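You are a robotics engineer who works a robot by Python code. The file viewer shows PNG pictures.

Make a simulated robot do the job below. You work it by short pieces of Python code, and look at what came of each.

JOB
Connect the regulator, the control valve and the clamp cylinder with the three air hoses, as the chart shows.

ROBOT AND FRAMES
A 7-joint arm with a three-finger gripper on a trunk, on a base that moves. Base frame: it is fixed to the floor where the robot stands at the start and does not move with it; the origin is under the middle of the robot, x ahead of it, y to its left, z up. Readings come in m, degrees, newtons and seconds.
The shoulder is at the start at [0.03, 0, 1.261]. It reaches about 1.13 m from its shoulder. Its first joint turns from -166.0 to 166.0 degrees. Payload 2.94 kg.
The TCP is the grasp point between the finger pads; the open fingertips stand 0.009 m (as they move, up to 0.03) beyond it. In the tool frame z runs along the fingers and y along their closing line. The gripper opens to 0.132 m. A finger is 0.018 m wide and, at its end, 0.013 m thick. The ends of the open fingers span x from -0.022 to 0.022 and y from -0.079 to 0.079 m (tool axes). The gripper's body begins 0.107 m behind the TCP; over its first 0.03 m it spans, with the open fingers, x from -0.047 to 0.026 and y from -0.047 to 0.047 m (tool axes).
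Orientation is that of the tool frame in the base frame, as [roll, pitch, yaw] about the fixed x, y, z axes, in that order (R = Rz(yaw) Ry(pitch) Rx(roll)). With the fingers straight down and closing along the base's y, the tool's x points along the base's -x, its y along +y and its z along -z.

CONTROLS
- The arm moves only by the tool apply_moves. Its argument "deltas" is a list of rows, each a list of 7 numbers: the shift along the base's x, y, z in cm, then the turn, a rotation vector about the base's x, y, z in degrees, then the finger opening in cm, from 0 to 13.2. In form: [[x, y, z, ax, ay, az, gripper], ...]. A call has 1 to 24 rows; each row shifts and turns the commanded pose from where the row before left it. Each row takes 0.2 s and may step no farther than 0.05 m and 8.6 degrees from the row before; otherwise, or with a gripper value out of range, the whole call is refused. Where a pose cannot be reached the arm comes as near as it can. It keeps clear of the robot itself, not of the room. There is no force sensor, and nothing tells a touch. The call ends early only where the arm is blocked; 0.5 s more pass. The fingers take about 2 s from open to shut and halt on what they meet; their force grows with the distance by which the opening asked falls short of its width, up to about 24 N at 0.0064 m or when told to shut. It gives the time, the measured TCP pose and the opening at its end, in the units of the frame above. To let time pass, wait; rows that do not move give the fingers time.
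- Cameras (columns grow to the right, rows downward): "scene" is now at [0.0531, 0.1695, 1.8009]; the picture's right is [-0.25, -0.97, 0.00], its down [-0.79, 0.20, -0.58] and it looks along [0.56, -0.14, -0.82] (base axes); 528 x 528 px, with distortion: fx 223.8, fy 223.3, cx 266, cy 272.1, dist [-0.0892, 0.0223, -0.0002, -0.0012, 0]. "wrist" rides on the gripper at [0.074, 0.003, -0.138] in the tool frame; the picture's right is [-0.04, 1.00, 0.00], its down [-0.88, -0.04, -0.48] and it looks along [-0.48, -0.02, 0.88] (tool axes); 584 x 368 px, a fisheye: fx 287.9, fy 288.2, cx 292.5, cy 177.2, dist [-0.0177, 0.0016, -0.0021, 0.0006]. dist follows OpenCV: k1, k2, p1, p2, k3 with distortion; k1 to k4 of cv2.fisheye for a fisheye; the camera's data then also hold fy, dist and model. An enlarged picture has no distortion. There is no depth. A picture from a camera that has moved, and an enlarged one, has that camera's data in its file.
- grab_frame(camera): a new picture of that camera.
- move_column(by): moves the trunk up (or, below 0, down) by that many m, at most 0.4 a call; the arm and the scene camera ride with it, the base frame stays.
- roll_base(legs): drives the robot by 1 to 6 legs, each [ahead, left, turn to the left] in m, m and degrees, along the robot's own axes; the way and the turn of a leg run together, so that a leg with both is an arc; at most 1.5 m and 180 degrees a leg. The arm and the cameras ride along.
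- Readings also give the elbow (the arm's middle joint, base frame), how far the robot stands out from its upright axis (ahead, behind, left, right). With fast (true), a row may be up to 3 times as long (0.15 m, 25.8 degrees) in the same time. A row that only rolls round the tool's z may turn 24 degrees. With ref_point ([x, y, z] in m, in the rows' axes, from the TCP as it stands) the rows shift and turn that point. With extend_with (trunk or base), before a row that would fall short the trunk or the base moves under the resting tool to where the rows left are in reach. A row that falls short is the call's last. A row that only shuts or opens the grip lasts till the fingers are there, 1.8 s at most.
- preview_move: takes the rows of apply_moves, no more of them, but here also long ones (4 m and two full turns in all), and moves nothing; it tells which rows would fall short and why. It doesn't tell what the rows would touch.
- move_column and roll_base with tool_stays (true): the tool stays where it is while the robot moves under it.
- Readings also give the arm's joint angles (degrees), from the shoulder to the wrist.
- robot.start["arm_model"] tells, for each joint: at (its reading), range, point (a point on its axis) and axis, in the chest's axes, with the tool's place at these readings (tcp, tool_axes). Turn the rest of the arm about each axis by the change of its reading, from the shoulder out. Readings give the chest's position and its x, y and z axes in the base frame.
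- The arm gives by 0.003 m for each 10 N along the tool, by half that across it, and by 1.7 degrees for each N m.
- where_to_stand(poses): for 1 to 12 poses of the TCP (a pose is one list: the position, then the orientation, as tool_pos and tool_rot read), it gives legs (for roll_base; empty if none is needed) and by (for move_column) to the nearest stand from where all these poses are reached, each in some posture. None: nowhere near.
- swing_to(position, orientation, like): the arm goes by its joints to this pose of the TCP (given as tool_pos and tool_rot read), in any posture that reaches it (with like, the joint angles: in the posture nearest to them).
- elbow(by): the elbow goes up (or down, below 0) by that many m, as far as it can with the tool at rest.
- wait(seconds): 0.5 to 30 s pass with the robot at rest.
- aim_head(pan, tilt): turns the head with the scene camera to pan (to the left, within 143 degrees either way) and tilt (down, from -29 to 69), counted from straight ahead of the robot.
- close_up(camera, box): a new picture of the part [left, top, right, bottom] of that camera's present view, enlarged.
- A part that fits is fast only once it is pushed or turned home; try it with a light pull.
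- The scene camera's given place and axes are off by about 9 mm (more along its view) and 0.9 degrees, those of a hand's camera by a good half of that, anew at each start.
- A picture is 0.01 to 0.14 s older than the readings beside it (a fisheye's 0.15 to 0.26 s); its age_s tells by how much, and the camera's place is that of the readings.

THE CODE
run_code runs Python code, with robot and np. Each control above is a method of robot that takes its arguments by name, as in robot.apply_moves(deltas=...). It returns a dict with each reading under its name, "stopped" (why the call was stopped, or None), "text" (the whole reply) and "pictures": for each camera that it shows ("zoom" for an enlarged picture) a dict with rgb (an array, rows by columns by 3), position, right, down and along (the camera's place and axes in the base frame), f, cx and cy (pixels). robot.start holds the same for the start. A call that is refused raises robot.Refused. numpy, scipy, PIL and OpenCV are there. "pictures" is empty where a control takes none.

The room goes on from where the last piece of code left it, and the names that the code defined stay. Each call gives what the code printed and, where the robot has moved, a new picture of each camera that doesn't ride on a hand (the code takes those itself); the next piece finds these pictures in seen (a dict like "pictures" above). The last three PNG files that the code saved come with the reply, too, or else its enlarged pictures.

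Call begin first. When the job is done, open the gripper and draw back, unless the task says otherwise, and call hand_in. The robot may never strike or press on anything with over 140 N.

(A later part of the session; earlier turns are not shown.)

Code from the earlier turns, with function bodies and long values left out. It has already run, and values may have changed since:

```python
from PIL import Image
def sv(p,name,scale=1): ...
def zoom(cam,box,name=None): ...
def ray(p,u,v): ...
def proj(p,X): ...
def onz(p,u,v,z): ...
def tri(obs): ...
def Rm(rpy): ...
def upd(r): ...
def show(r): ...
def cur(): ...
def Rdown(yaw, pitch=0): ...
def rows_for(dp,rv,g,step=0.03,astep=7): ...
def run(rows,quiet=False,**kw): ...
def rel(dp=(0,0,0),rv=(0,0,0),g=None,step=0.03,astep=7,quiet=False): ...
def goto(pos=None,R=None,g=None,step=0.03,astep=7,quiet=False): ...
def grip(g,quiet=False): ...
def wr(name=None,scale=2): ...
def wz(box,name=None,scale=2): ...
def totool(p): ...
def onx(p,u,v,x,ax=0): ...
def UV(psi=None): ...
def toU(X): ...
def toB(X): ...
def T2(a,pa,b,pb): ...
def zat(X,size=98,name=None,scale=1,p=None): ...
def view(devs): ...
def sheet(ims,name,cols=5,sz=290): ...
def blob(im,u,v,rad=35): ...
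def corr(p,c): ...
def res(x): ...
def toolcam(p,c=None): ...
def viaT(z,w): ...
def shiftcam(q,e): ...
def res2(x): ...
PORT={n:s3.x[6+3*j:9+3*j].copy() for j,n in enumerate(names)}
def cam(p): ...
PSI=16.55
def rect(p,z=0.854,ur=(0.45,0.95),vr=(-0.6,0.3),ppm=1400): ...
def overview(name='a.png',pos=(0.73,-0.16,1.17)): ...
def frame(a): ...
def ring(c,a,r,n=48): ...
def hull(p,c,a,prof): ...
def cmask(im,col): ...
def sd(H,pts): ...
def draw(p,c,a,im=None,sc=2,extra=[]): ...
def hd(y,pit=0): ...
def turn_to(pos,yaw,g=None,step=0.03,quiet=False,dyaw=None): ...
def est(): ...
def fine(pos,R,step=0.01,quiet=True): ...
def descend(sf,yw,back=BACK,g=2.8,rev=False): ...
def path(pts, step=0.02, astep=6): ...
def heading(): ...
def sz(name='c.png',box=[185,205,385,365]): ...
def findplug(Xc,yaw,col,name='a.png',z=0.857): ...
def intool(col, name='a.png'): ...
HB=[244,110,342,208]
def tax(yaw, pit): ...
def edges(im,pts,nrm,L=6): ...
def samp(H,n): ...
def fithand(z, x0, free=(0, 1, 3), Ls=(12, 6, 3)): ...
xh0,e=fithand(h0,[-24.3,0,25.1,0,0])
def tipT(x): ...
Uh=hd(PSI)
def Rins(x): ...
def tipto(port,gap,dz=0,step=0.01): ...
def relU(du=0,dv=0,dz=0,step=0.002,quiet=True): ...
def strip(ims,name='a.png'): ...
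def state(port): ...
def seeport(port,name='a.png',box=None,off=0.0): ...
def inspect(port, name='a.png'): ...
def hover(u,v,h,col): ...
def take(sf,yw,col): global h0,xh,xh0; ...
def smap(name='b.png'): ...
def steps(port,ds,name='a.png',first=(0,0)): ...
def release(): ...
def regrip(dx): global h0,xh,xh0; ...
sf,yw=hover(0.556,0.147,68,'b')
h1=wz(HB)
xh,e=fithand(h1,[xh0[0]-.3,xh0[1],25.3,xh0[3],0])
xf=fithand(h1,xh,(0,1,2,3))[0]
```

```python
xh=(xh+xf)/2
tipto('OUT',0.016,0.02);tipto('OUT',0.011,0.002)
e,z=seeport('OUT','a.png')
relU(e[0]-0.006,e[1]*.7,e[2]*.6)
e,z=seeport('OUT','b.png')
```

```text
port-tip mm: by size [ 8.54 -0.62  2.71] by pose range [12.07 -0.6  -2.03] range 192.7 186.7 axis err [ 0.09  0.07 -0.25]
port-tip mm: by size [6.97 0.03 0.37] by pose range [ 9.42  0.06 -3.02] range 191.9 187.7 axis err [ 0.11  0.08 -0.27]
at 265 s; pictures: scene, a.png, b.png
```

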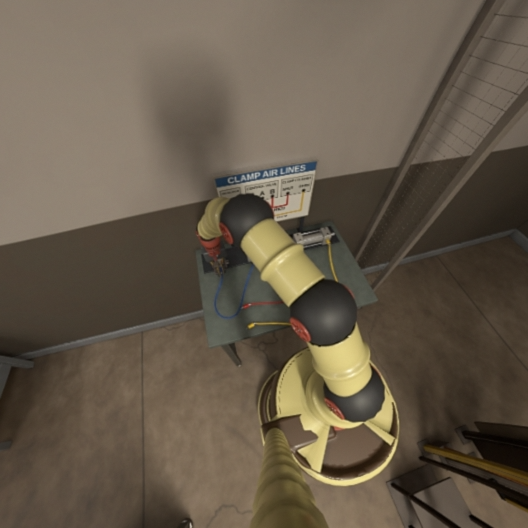

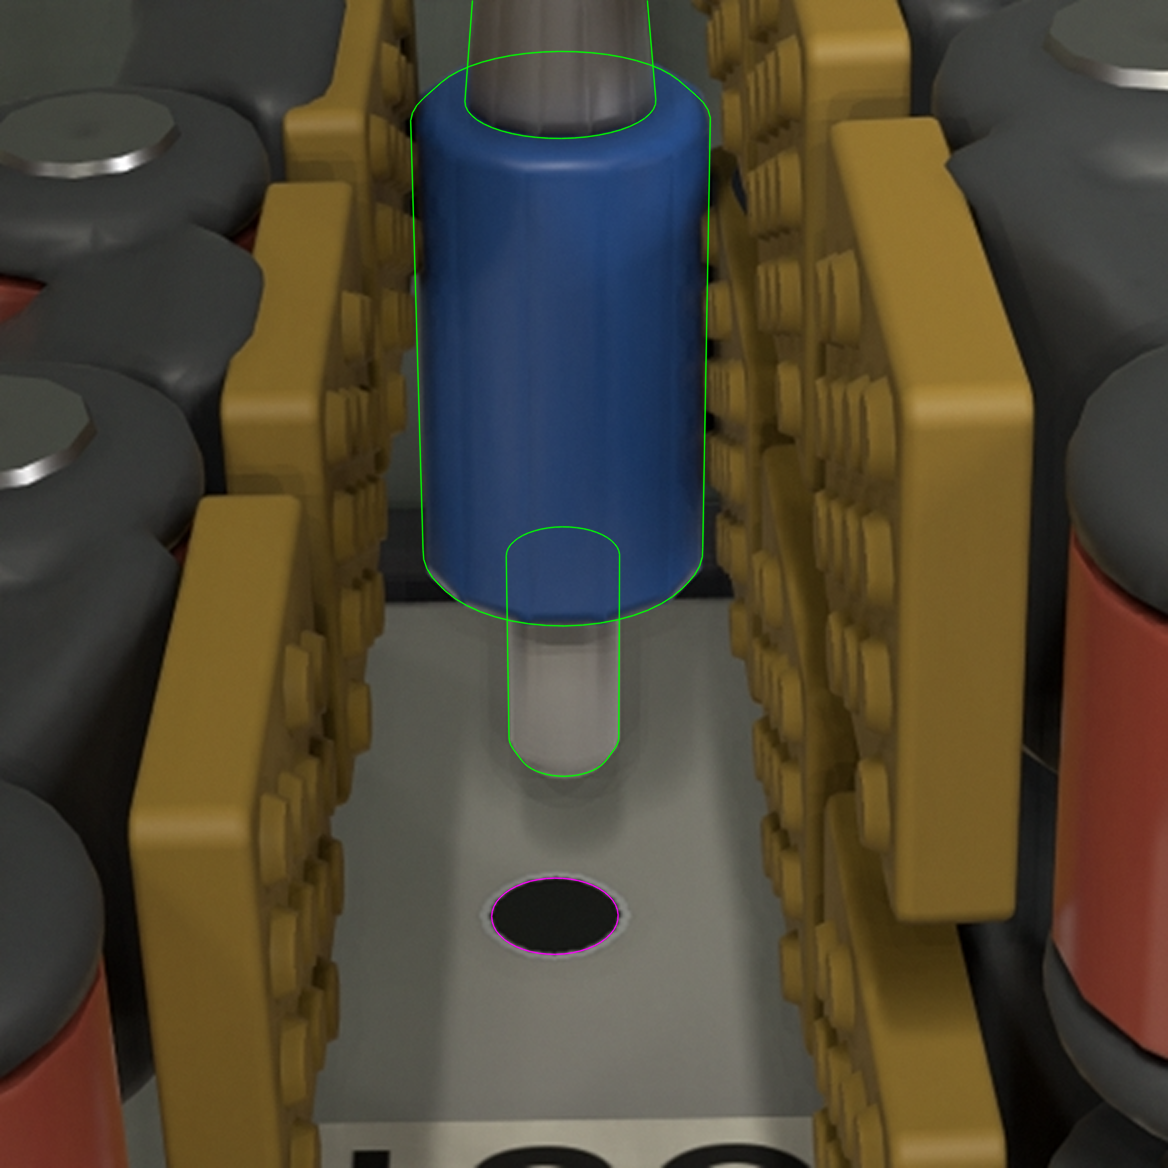

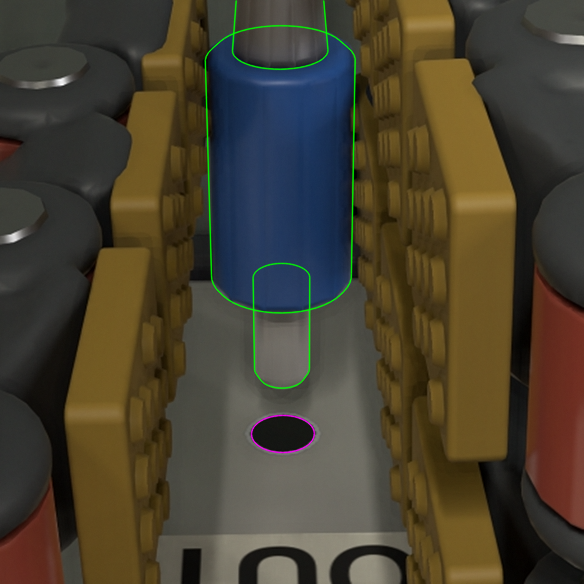

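```python
steps('OUT',[e[0]-0.001,.002,.002,.002],first=(e[1]*.5,e[2]*.4))
```

```text
[ 2.9  0.6 -2.5] [179.9, 0.0, -162.0] 0.015 None
[ 0.3 -0.7 -2.1] [179.9, -0.1, -162.0] 0.015 None
[-1.7  0.4 -2.1] [179.9, 0.0, -162.0] 0.015 None
[-1.6  0.4 -2.8] [179.9, -0.1, -162.0] 0.015 None
at 267 s; pictures: scene, a.png
```

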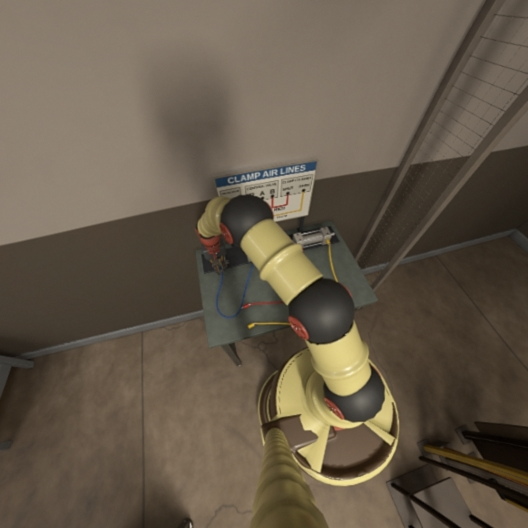

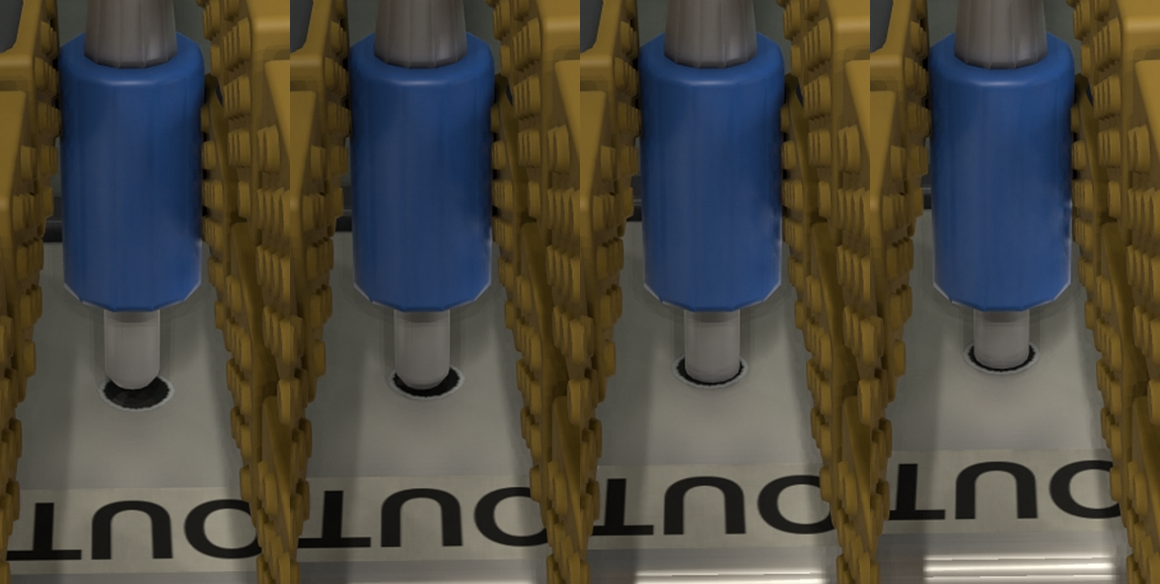

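```python
steps('OUT',[.004,.004,.003,.002,.002])
```

```text
[-5.4  0.1 -2.5] [179.9, -0.3, -162.1] 0.015 None
[-6.1  0.4 -2.5] [179.9, -0.7, -162.0] 0.015 None
[-10.8   0.5  -1.6] [179.8, -0.7, -162.1] 0.015 None
[-11.2   0.6  -1.7] [179.8, -0.7, -162.1] 0.015 None
[-11.   -0.5  -1.3] [-180.0, -1.0, -162.0] 0.015 None
at 270 s; pictures: scene, a.png
```

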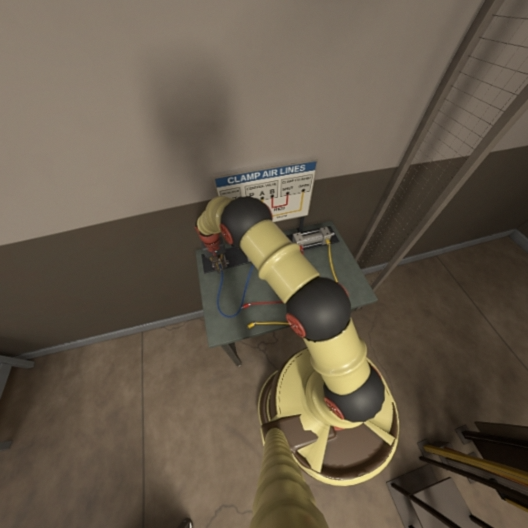

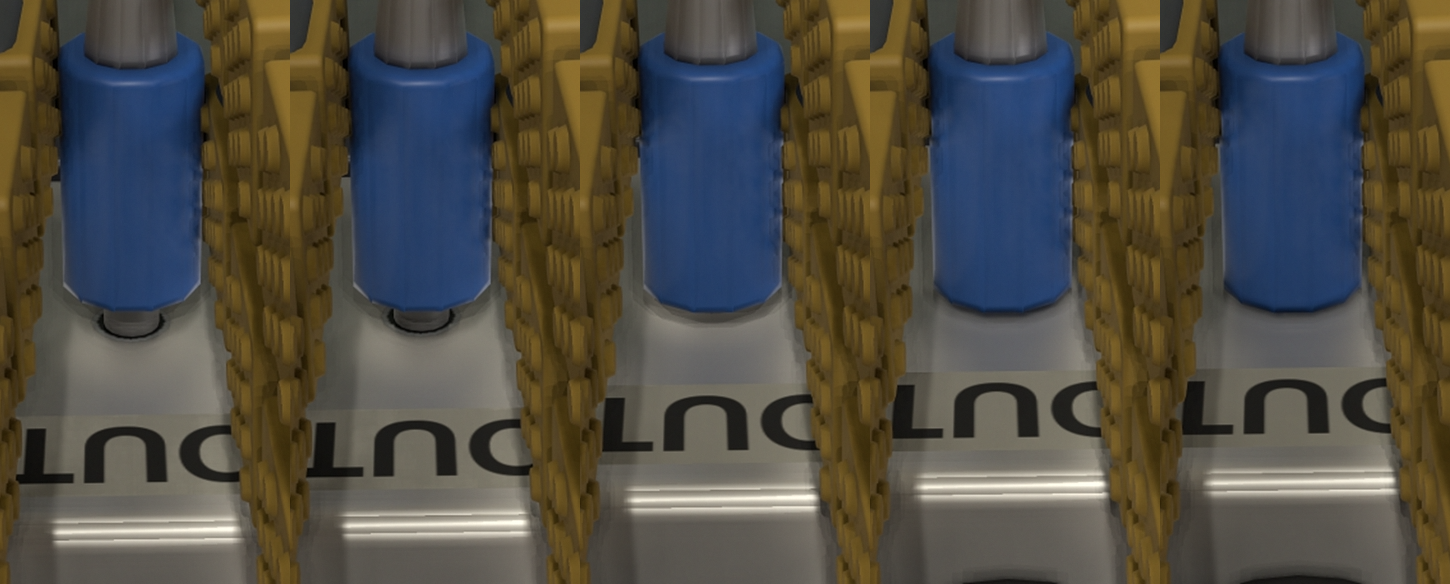

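```python
steps('OUT',[.0015,-.005,-.0035,-.002,-.002])
```

```text
[-11.1  -1.   -1.3] [-180.0, -1.3, -162.0] 0.015 None
[-12.1  -0.5  -1.3] [179.9, -0.6, -162.0] 0.015 None
[-11.6  -0.2  -2. ] [179.9, -0.2, -162.1] 0.015 None
[-11.3  -0.2  -2.4] [179.9, -0.1, -162.2] 0.015 None
[-12.    0.8  -3.5] [179.8, 0.4, -162.1] 0.015 None
at 273 s; pictures: scene, a.png
```

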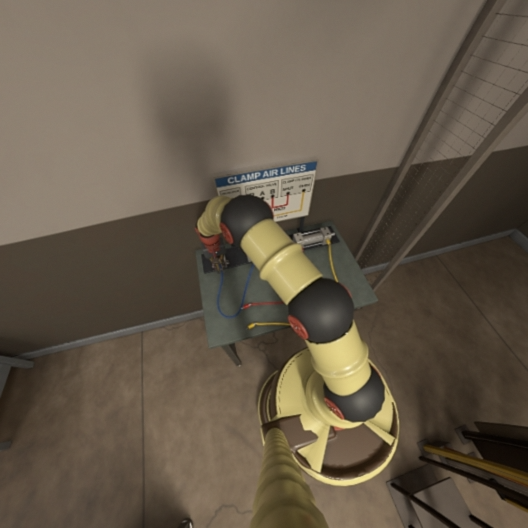

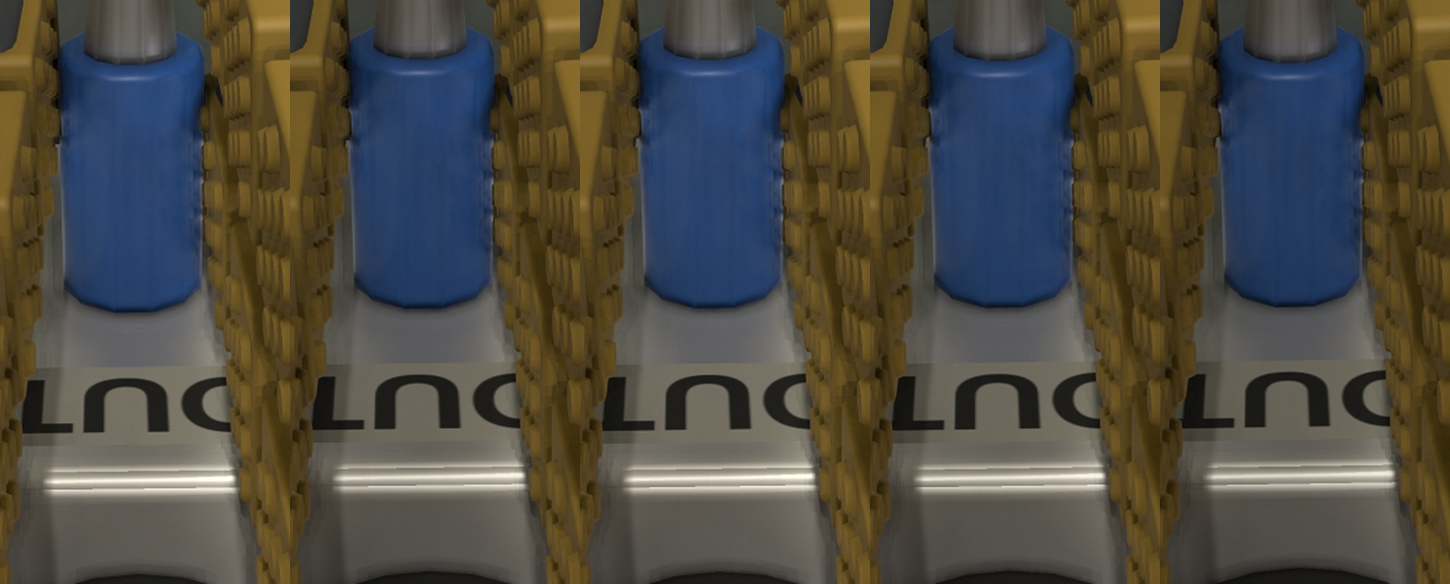

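```python
relU(0.003)
release()
relU(0,0,0.05,step=0.02)
def inspect(port,name='a.png',h=0.145):
    goto(PORT[port]+toB([0.02,0,h]),Rdown(PSI),g=7,quiet=True)
    zz=zat(PORT[port]-Uh*0.012,70,p=cam(wr()))
    if name: sv(zz,name,1)
    return zz
z=inspect('OUT')
p=overview('b.png',pos=(0.60,-0.10,1.2))
```

```text
t 276.8 pos [0.7794, 0.3421, 0.983] rot [-180.0, 0.2, -161.5] open 0.0275 J [-22.4, 37.1, 26.4, 69.1, 0.1, 46.9, 19.6] stopped None
at 282 s; pictures: scene, a.png, b.png
```

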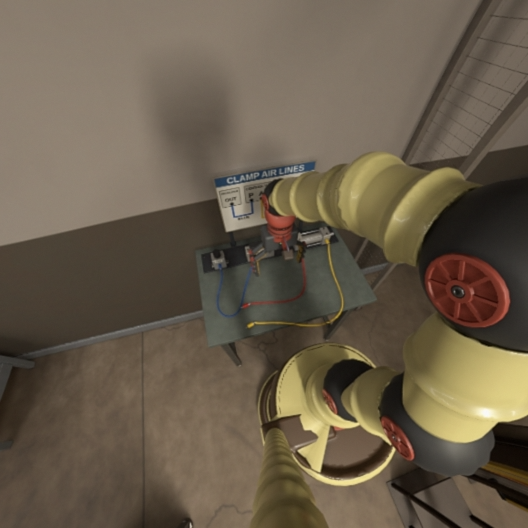

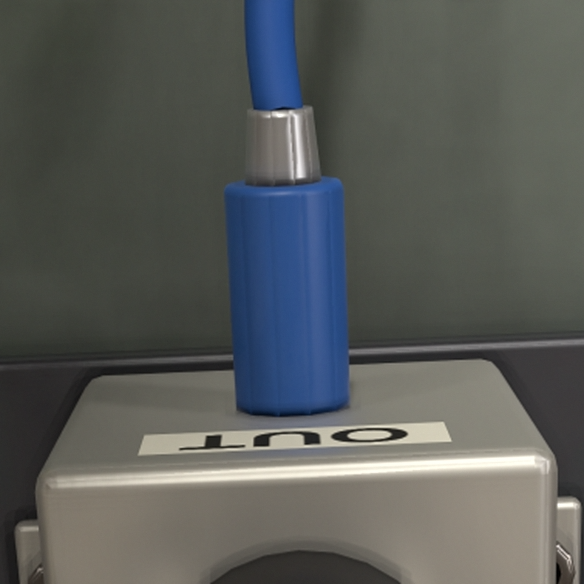

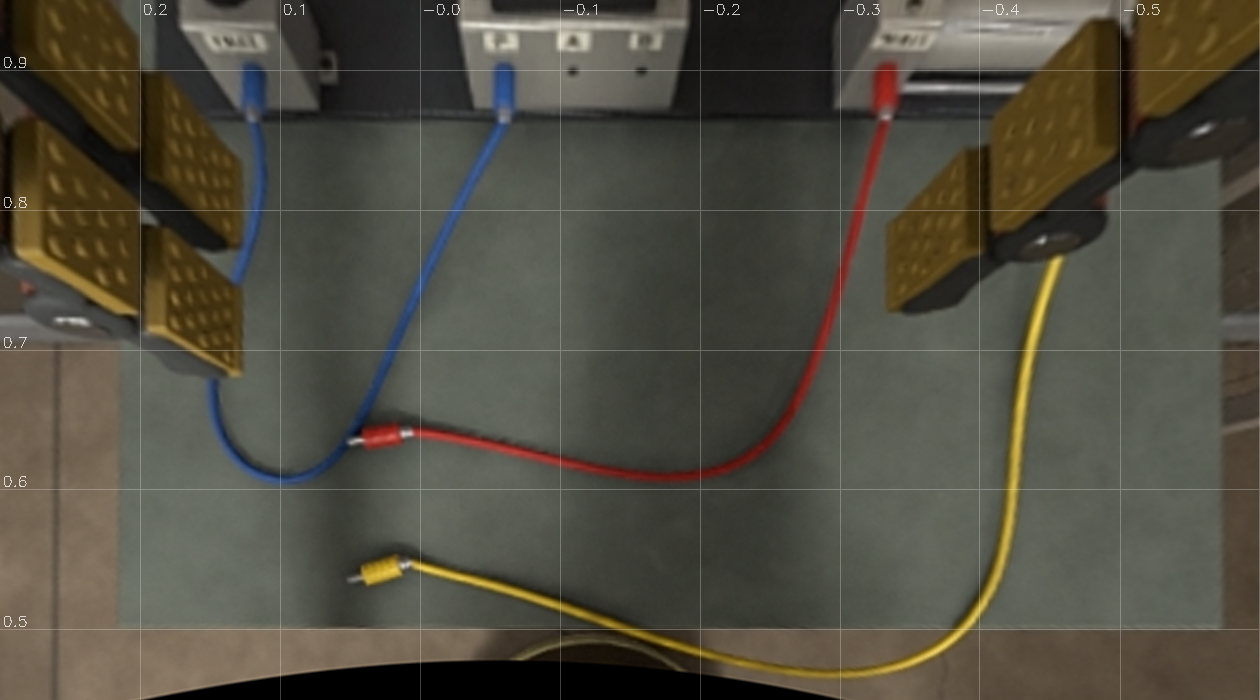

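```python
sf,yw=hover(0.639,0.028,97,'r')
wr('b.png',1)
```

```text
t 286.0 pos [0.6042, 0.2084, 0.9477] rot [179.9, -0.4, -66.5] open 0.0449 J [-23.0, 12.9, 42.4, 99.7, -0.5, 24.9, -74.6] stopped None
sleeve front [0.601  0.2221 0.857 ] [0.6394 0.0417 0.857 ] yaw 116.4 res 0.66 -0.32
at 286 s; pictures: scene, a.png, b.png
```

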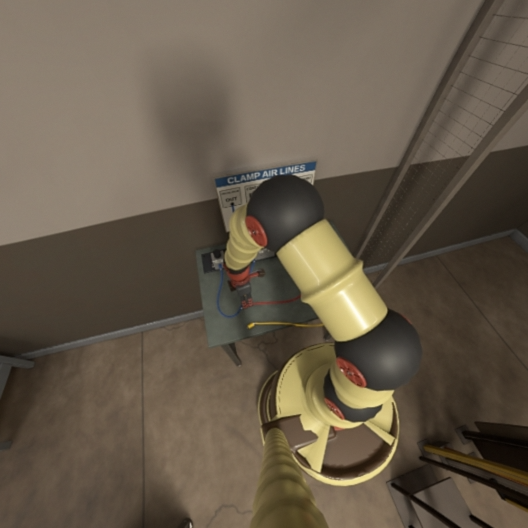

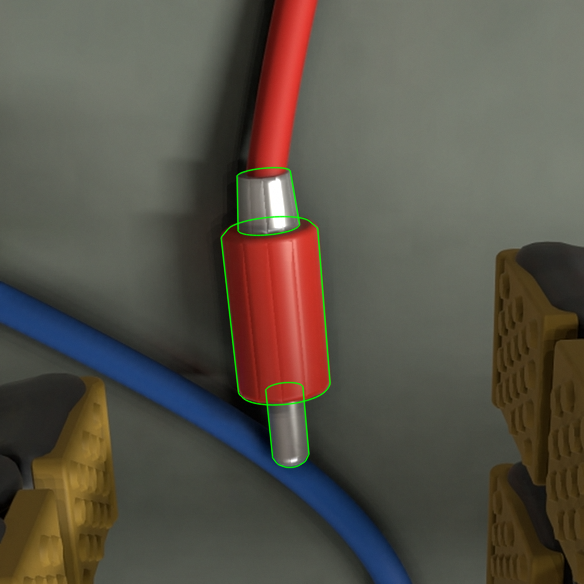

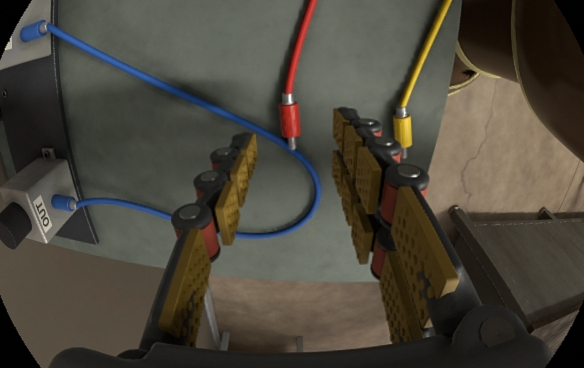

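```python
take(sf,yw,'r')
relU(0,0,0.012,step=0.006);relU(-0.028,-0.008,0,step=0.008);relU(0,0,-0.011,step=0.004)
grip(2.8,True);relU(0,0,0.06,step=0.015)
p,R=est();Xc=p+R.apply([-0.012,0,0]);Xc[2]=0.857
sf,yw=findplug(Xc,yw,'r','b.png')
```

```text
err mm [0.5 1.  0.1] [-0.21  0.32  0.17] 0.0278 [-21.5, 20.0, 45.2, 95.5, 0.3, 19.3, -79.7]
sleeve front [0.6022 0.2231 0.857 ] [0.6408 0.0423 0.857 ] yaw 116.2 res 0.92 -0.26
sleeve front in tool mm [-24.3  -0.8  25.3] dyaw -0.4
t 291.9 pos [0.6125, 0.2013, 0.8828] rot [179.6, -0.1, -63.6] open 0.0148 J [-21.6, 20.2, 45.2, 95.3, -0.4, 19.4, -78.7] stopped None
in hand [-24.7507  -0.5783  25.6028  -0.5807   0.    ] 0.25874327523754603 free z [-24.2116  -0.5725  24.7478  -0.5799   0.    ]
sleeve front [0.5763 0.2067 0.857 ] [0.6113 0.034  0.857 ] yaw 119.2 res 0.64 0.35
at 298 s; pictures: scene, a.png, b.png
```

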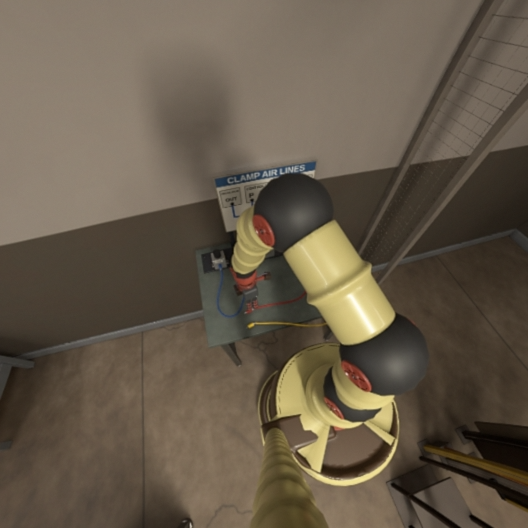

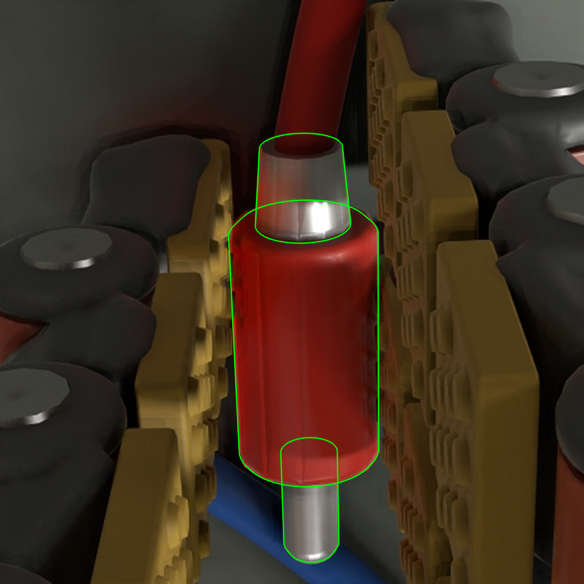

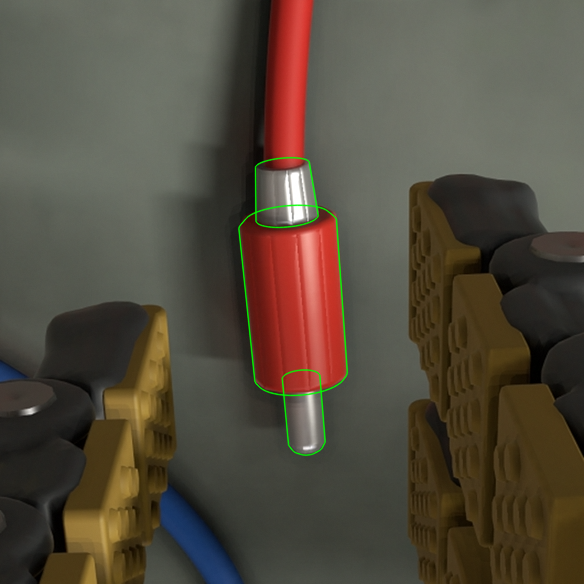

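```python
take(sf,yw,'r')
```

```text
err mm [ 0.9 -0.6 -0.9] [-0.24 -0.03  0.2 ] 0.0277 [-21.8, 17.4, 47.0, 99.1, -0.4, 16.3, -81.5]
sleeve front [0.5771 0.2045 0.857 ] [0.6114 0.0317 0.857 ] yaw 119.1 res 1.03 2.54
sleeve front in tool mm [-23.2   0.8  24.2] dyaw -0.3
t 302.8 pos [0.5884, 0.1842, 0.8824] rot [179.8, -0.2, -60.6] open 0.015 J [-21.7, 17.3, 47.0, 99.2, -0.6, 16.4, -81.4] stopped None
in hand [-25.39    -0.5623  25.0129  -0.5794   0.    ] 0.4782015076564127 free z [-25.6444  -0.5681  25.4235  -0.597    0.    ]
at 303 s; pictures: scene, a.png
```

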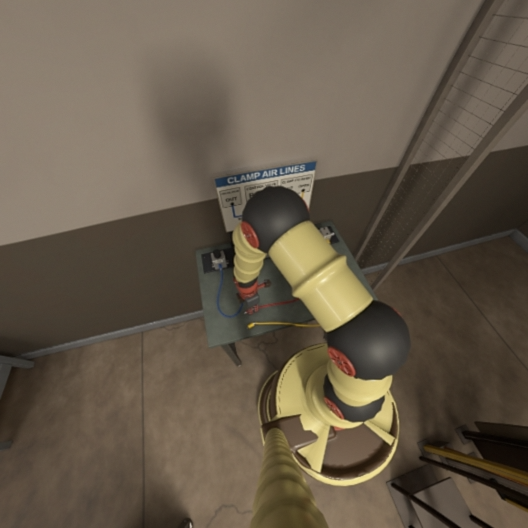

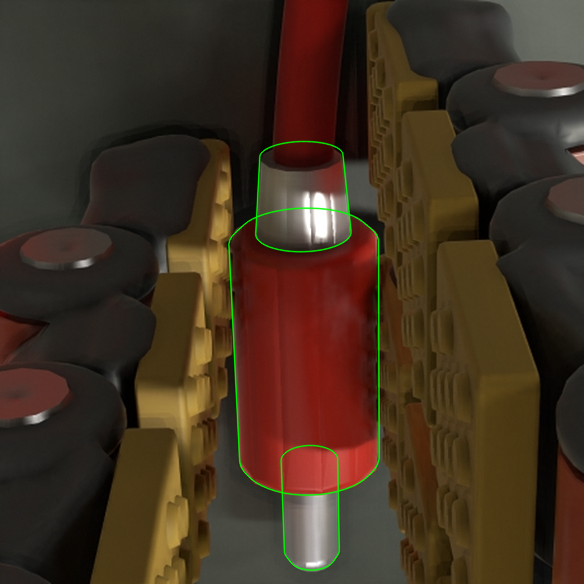

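```python
path.y=heading()
path([(0.615,0.0,0.91,None),(0.67,-0.01,0.95,75),(0.75,-0.06,0.97,40),(0.80,-0.115,0.965,10),(0.815,-0.141,0.95,0)])
sz('b.png')
h1=wz(HB);xh,e=fithand(h1,xh0);xf=fithand(h1,xh,(0,1,2,3))[0];print(xh,e,'free z',xf);xh=(xh+xf)/2
tipto('B',0.014,0.02);tipto('B',0.009,0.001)
e,z=seeport('B',None)
relU(e[0]-0.006,e[1]*.7,e[2]*.6)
e,z=seeport('B','c.png')
```

```text
t 307.3 pos [0.8216, 0.0965, 0.9488] rot [-179.6, -0.3, -163.6] open 0.015 J [-1.7, 28.9, 34.3, 79.3, -0.5, 37.4, 1.3] stopped None
[-25.3869  -0.6204  25.0129  -0.5927   0.    ] 0.721128204971119 free z [-25.7138  -0.6107  25.5167  -0.6211   0.    ]
port-tip mm: by size [ 8.4  -0.13  0.01] by pose range [ 9.05 -0.13 -0.9 ] range 189.7 188.6 axis err [-0.28  0.28  0.24]
port-tip mm: by size [4.97 0.32 1.68] by pose range [ 6.54  0.33 -0.54] range 188.0 185.3 axis err [-0.26  0.28  0.27]
at 310 s; pictures: scene, b.png, c.png
```

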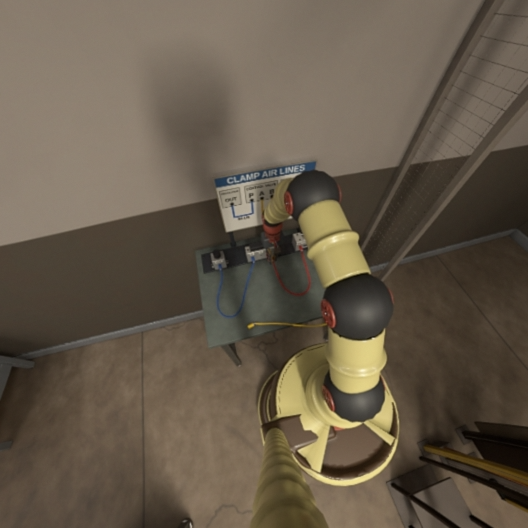

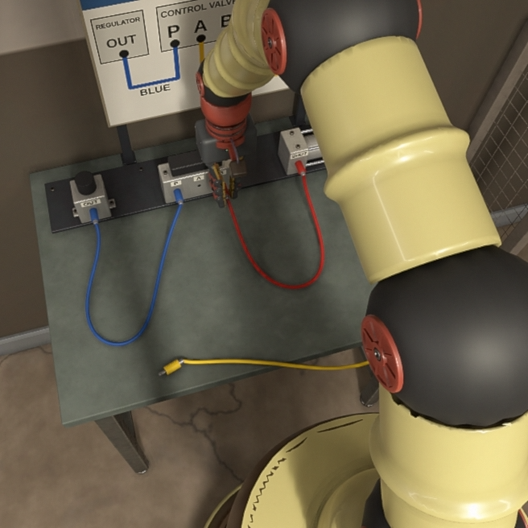

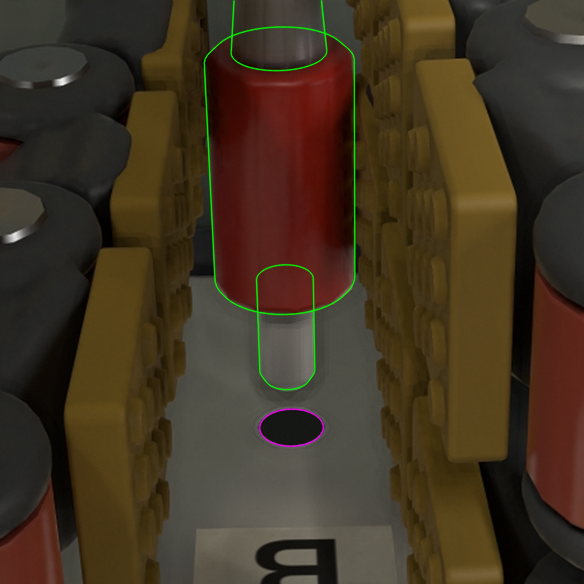

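```python
steps('B',[0.0047,.002,.002,.002],first=(0.0002,0.0005))
```

```text
[ 2.1 -0.6  0.1] [-179.8, -0.4, -162.6] 0.015 None
[-0.2  0.6 -0.2] [-179.8, -0.4, -162.6] 0.015 None
[-1.9 -0.  -1.1] [-179.7, -0.5, -162.7] 0.015 None
[-2.4 -0.4 -0.8] [-179.8, -0.6, -162.6] 0.015 None
at 313 s; pictures: scene, a.png
```

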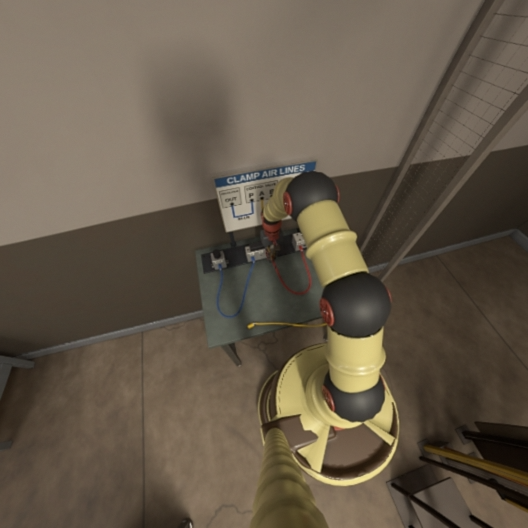

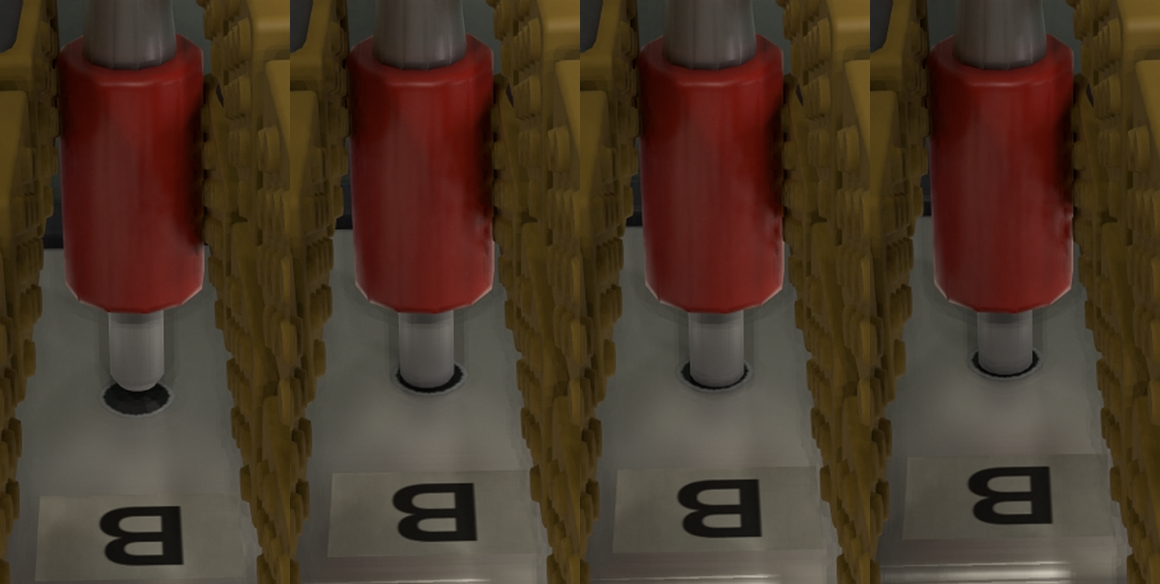

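```python
steps('B',[.004,.004,.003,.002,.002])
```

```text
[-6.3  0.3 -0.5] [-179.9, -0.8, -162.6] 0.015 None
[-7.9 -0.6 -0.8] [-179.9, -0.9, -162.6] 0.015 None
[-8.6 -0.2  1.6] [-179.9, -1.1, -162.6] 0.015 None
[-13.4  -0.8   1.1] [-179.9, -1.1, -162.6] 0.015 None
[-13.6  -0.6   1.3] [-179.9, -1.1, -162.6] 0.015 None
at 316 s; pictures: scene, a.png
```

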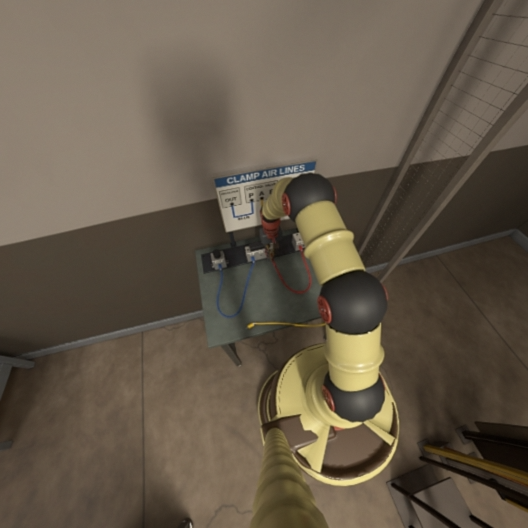

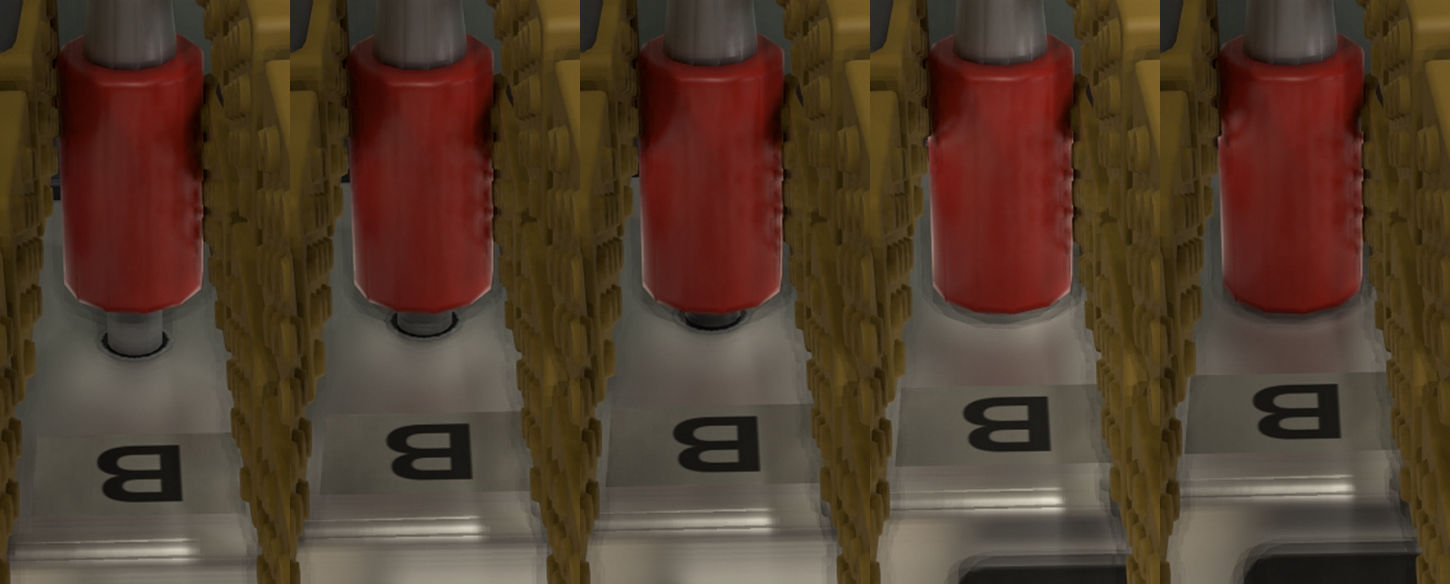

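```python
steps('B',[.0015,.0015,-.009,-.002,-.002])
```

```text
[-13.3  -0.8   0.9] [-179.9, -1.3, -162.6] 0.015 None
[-12.5  -0.1   1. ] [-180.0, -1.4, -162.6] 0.015 None
[-12.5  -0.2   0.7] [-179.9, -0.6, -162.6] 0.015 None
[-12.9  -0.7   0.1] [-179.8, -0.3, -162.6] 0.015 None
[-12.9  -0.7  -0.9] [-179.8, 0.2, -162.7] 0.015 None
at 319 s; pictures: scene, a.png
```

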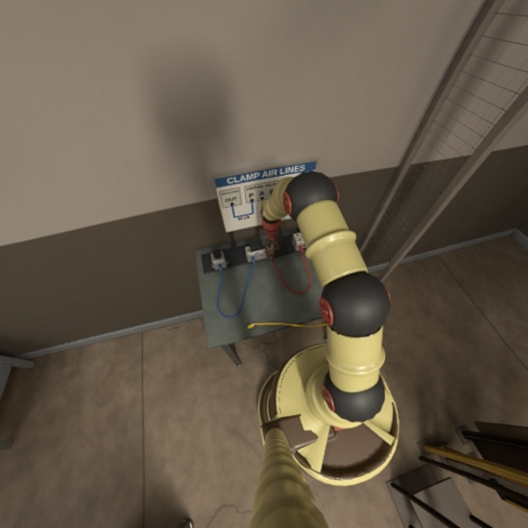

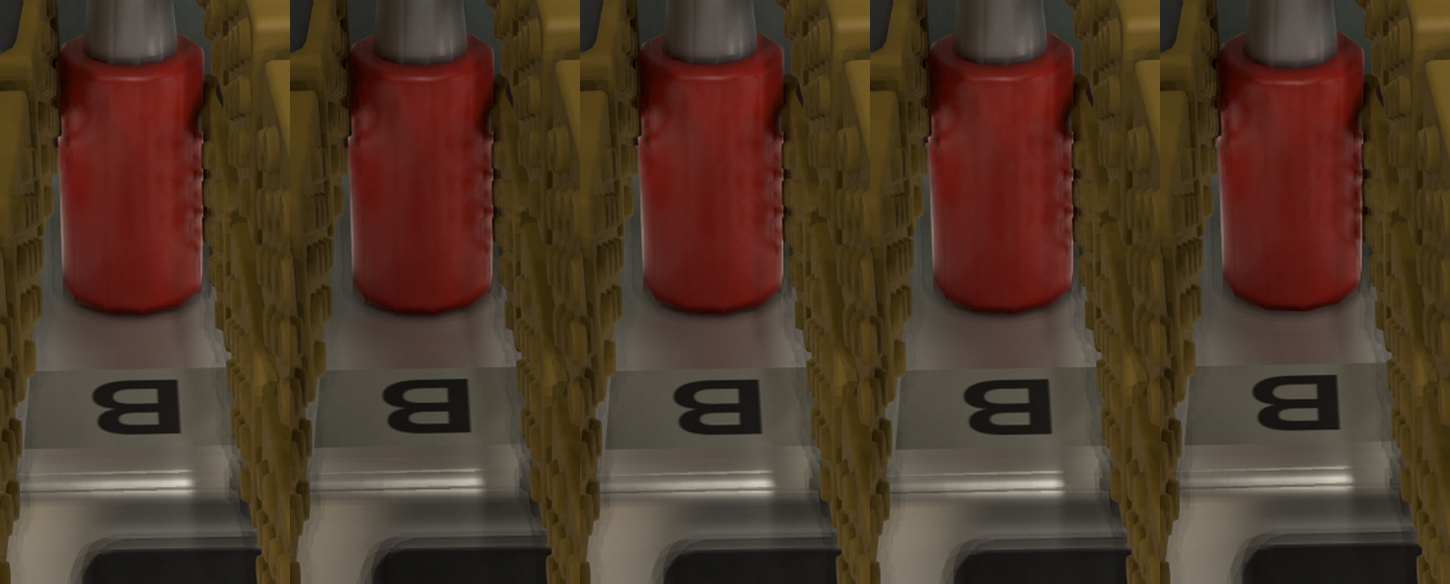

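```python
relU(0.0035)
release();relU(0,0,0.04,step=0.02)
z=inspect('B','b.png')
goto(toB([0.68,-0.06,1.04]),Rdown(PSI+30),quiet=True)
sf,yw=hover(0.545,0.028,112,'y')
wr('c.png',1)
```

```text
t 324.2 pos [0.8505, 0.0987, 0.9832] rot [-179.9, -0.4, -162.7] open 0.0274 J [-0.9, 30.2, 31.1, 75.7, -0.1, 43.3, -0.7] stopped None
t 332.1 pos [0.5152, 0.183, 0.9471] rot [179.5, 0.0, -51.4] open 0.0451 J [-27.9, 3.7, 47.4, 110.2, 0.3, 19.0, -85.4] stopped None
sleeve front [0.5079 0.1947 0.857 ] [0.5423 0.042  0.857 ] yaw 123.3 res 0.6 -0.37
at 332 s; pictures: scene, b.png, a.png, c.png
```

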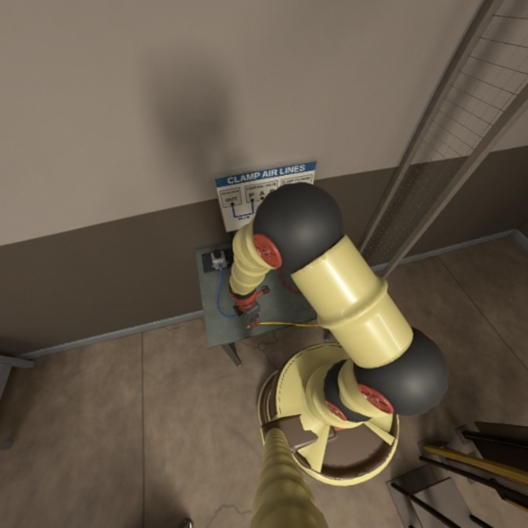

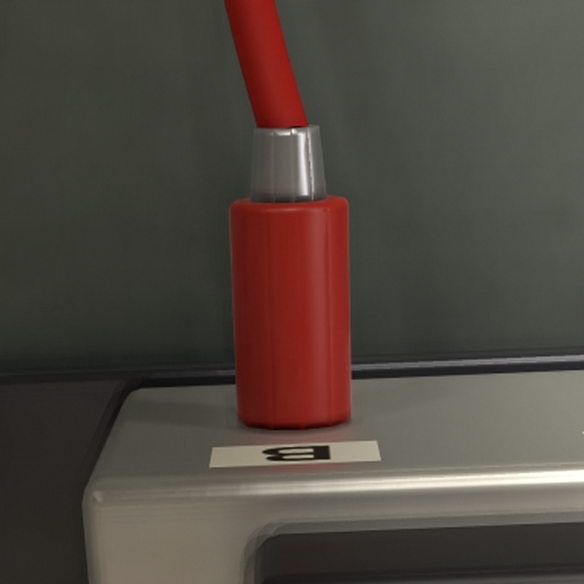

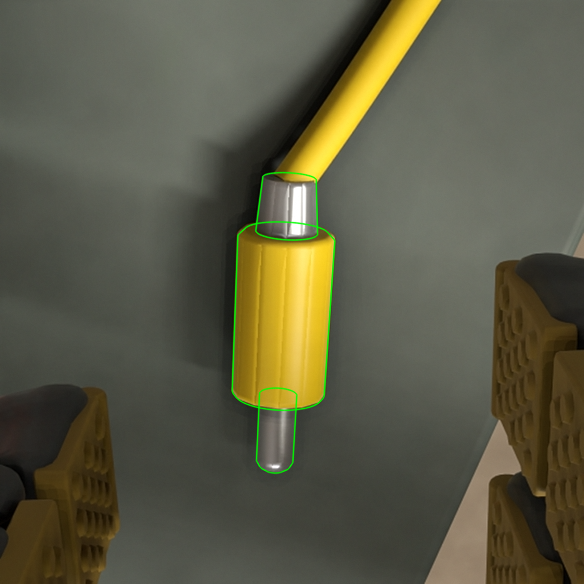

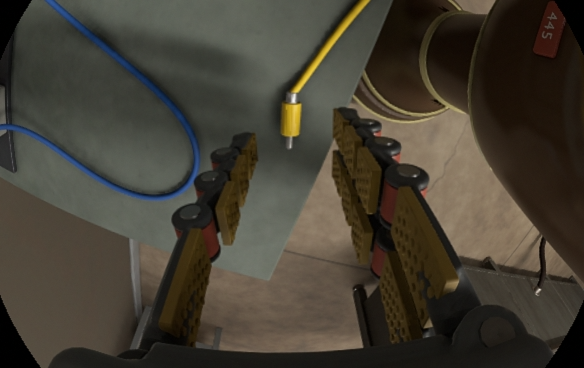

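```python
take(sf,yw,'y')
```

```text
err mm [-0.3  0.5  0.3] [0.25 0.09 0.52] 0.0275 [-26.3, 10.9, 51.7, 105.7, 1.5, 11.5, -83.3]
sleeve front [0.5087 0.1949 0.857 ] [0.5431 0.042  0.857 ] yaw 123.8 res 1.24 1.61
sleeve front in tool mm [-23.5  -0.9  25.7] dyaw -0.0
t 337.6 pos [0.5234, 0.173, 0.8831] rot [179.9, 0.2, -56.3] open 0.015 J [-26.1, 11.1, 51.6, 105.5, 1.1, 11.7, -82.9] stopped None
in hand [-25.1142  -0.5878  26.0483  -0.6061   0.    ] 0.47612891742174834 free z [-25.5284  -0.5909  26.736   -0.609    0.    ]
at 338 s; pictures: scene, a.png
```

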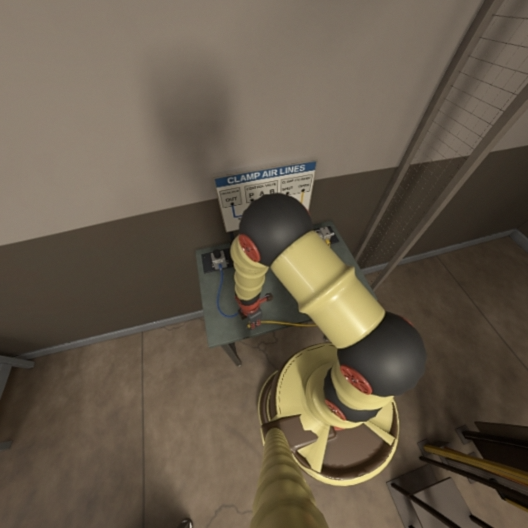

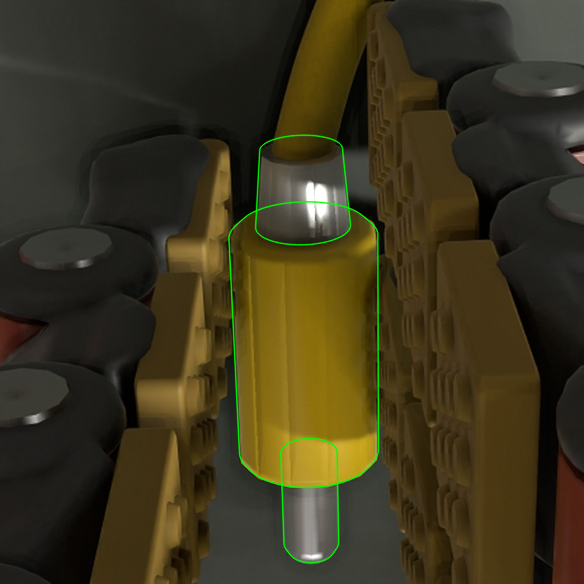

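```python
path.y=heading()
path([(0.555,0.02,0.92,None),(0.60,0.04,0.97,90),(0.70,0.03,0.99,60),(0.78,-0.03,0.99,25),(0.815,-0.096,0.965,0)])
sz('b.png');wr('c.png',1)
h1=wz(HB);xh,e=fithand(h1,xh0);xf=fithand(h1,xh,(0,1,2,3))[0];print(xh,e,'free z',xf);xh=(xh+xf)/2
```

```text
t 342.7 pos [0.8089, 0.1422, 0.9653] rot [-179.5, 0.3, -163.7] open 0.015 J [-6.1, 27.2, 34.5, 79.2, -0.6, 38.5, 6.0] stopped None
[-25.1363  -0.5444  26.0483  -0.5937   0.    ] 0.2637245378530061 free z [-25.4338  -0.5481  26.5184  -0.5909   0.    ]
at 343 s; pictures: scene, b.png, c.png
```

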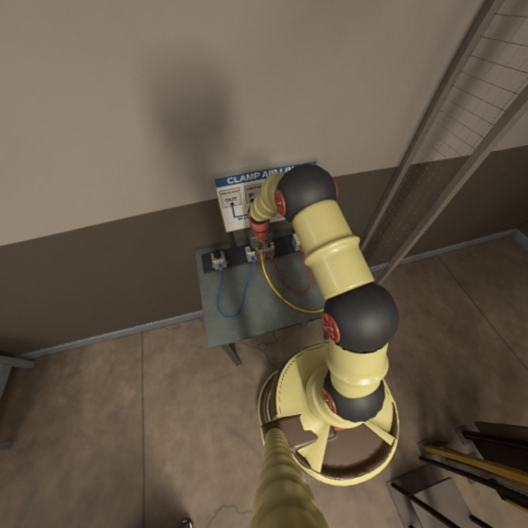

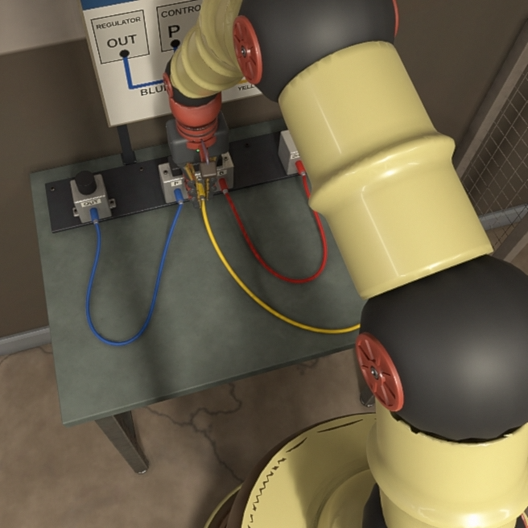

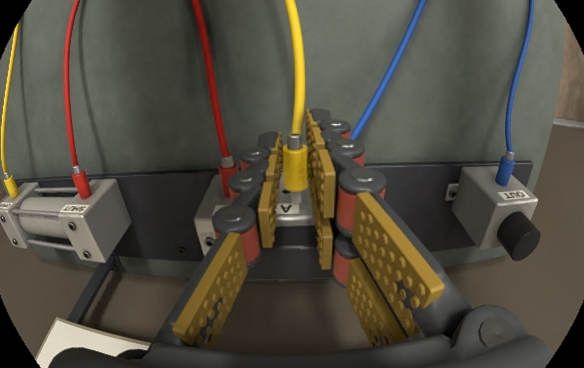

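```python
tipto('A',0.014,0.02);tipto('A',0.009,0.001)
e1,z=seeport('A',None)
relU(e1[0]-0.006,e1[1]*.7,e1[2]*.5)
e,z=seeport('A','b.png');wr('c.png',1)
```

```text
port-tip mm: by size [8.65 0.49 0.61] by pose range [10.16  0.52 -1.43] range 191.6 189.0 axis err [ 0.44 -0.15  0.05]
port-tip mm: by size [ 8.09  0.07 -1.82] by pose range [ 7.17  0.06 -0.54] range 189.1 190.6 axis err [ 0.41 -0.08  0.06]
at 346 s; pictures: scene, b.png, c.png
```

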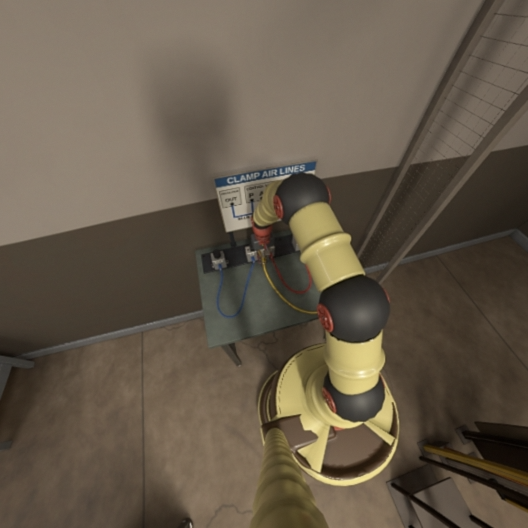

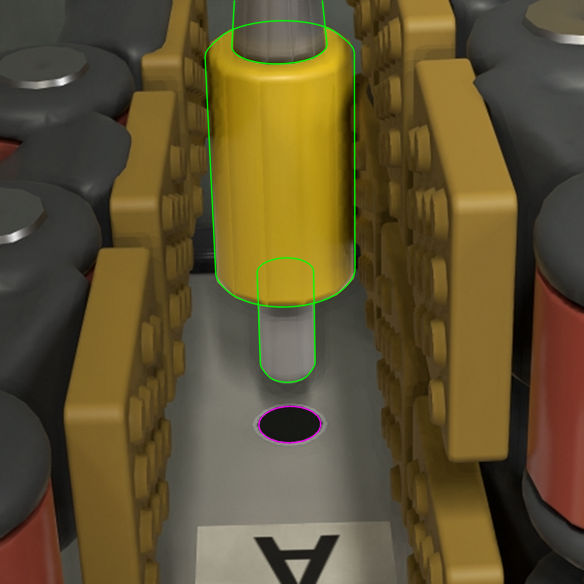

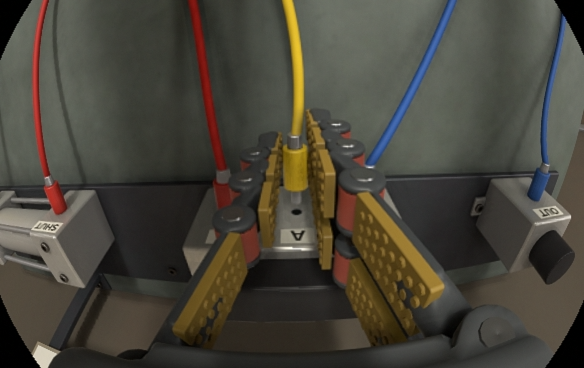

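```python
steps('A',[0.006,.002,.002,.002],first=(0.0,-0.0004))
```

```text
[ 0.1 -0.2 -0.3] [179.6, 0.2, -162.8] 0.015 None
[-1.5 -0.7 -0.4] [179.6, 0.2, -162.8] 0.015 None
[-2.7  0.1 -0.2] [179.6, 0.1, -162.8] 0.015 None
[-3.7 -0.2 -0.7] [179.6, 0.1, -162.8] 0.015 None
at 348 s; pictures: scene, a.png
```

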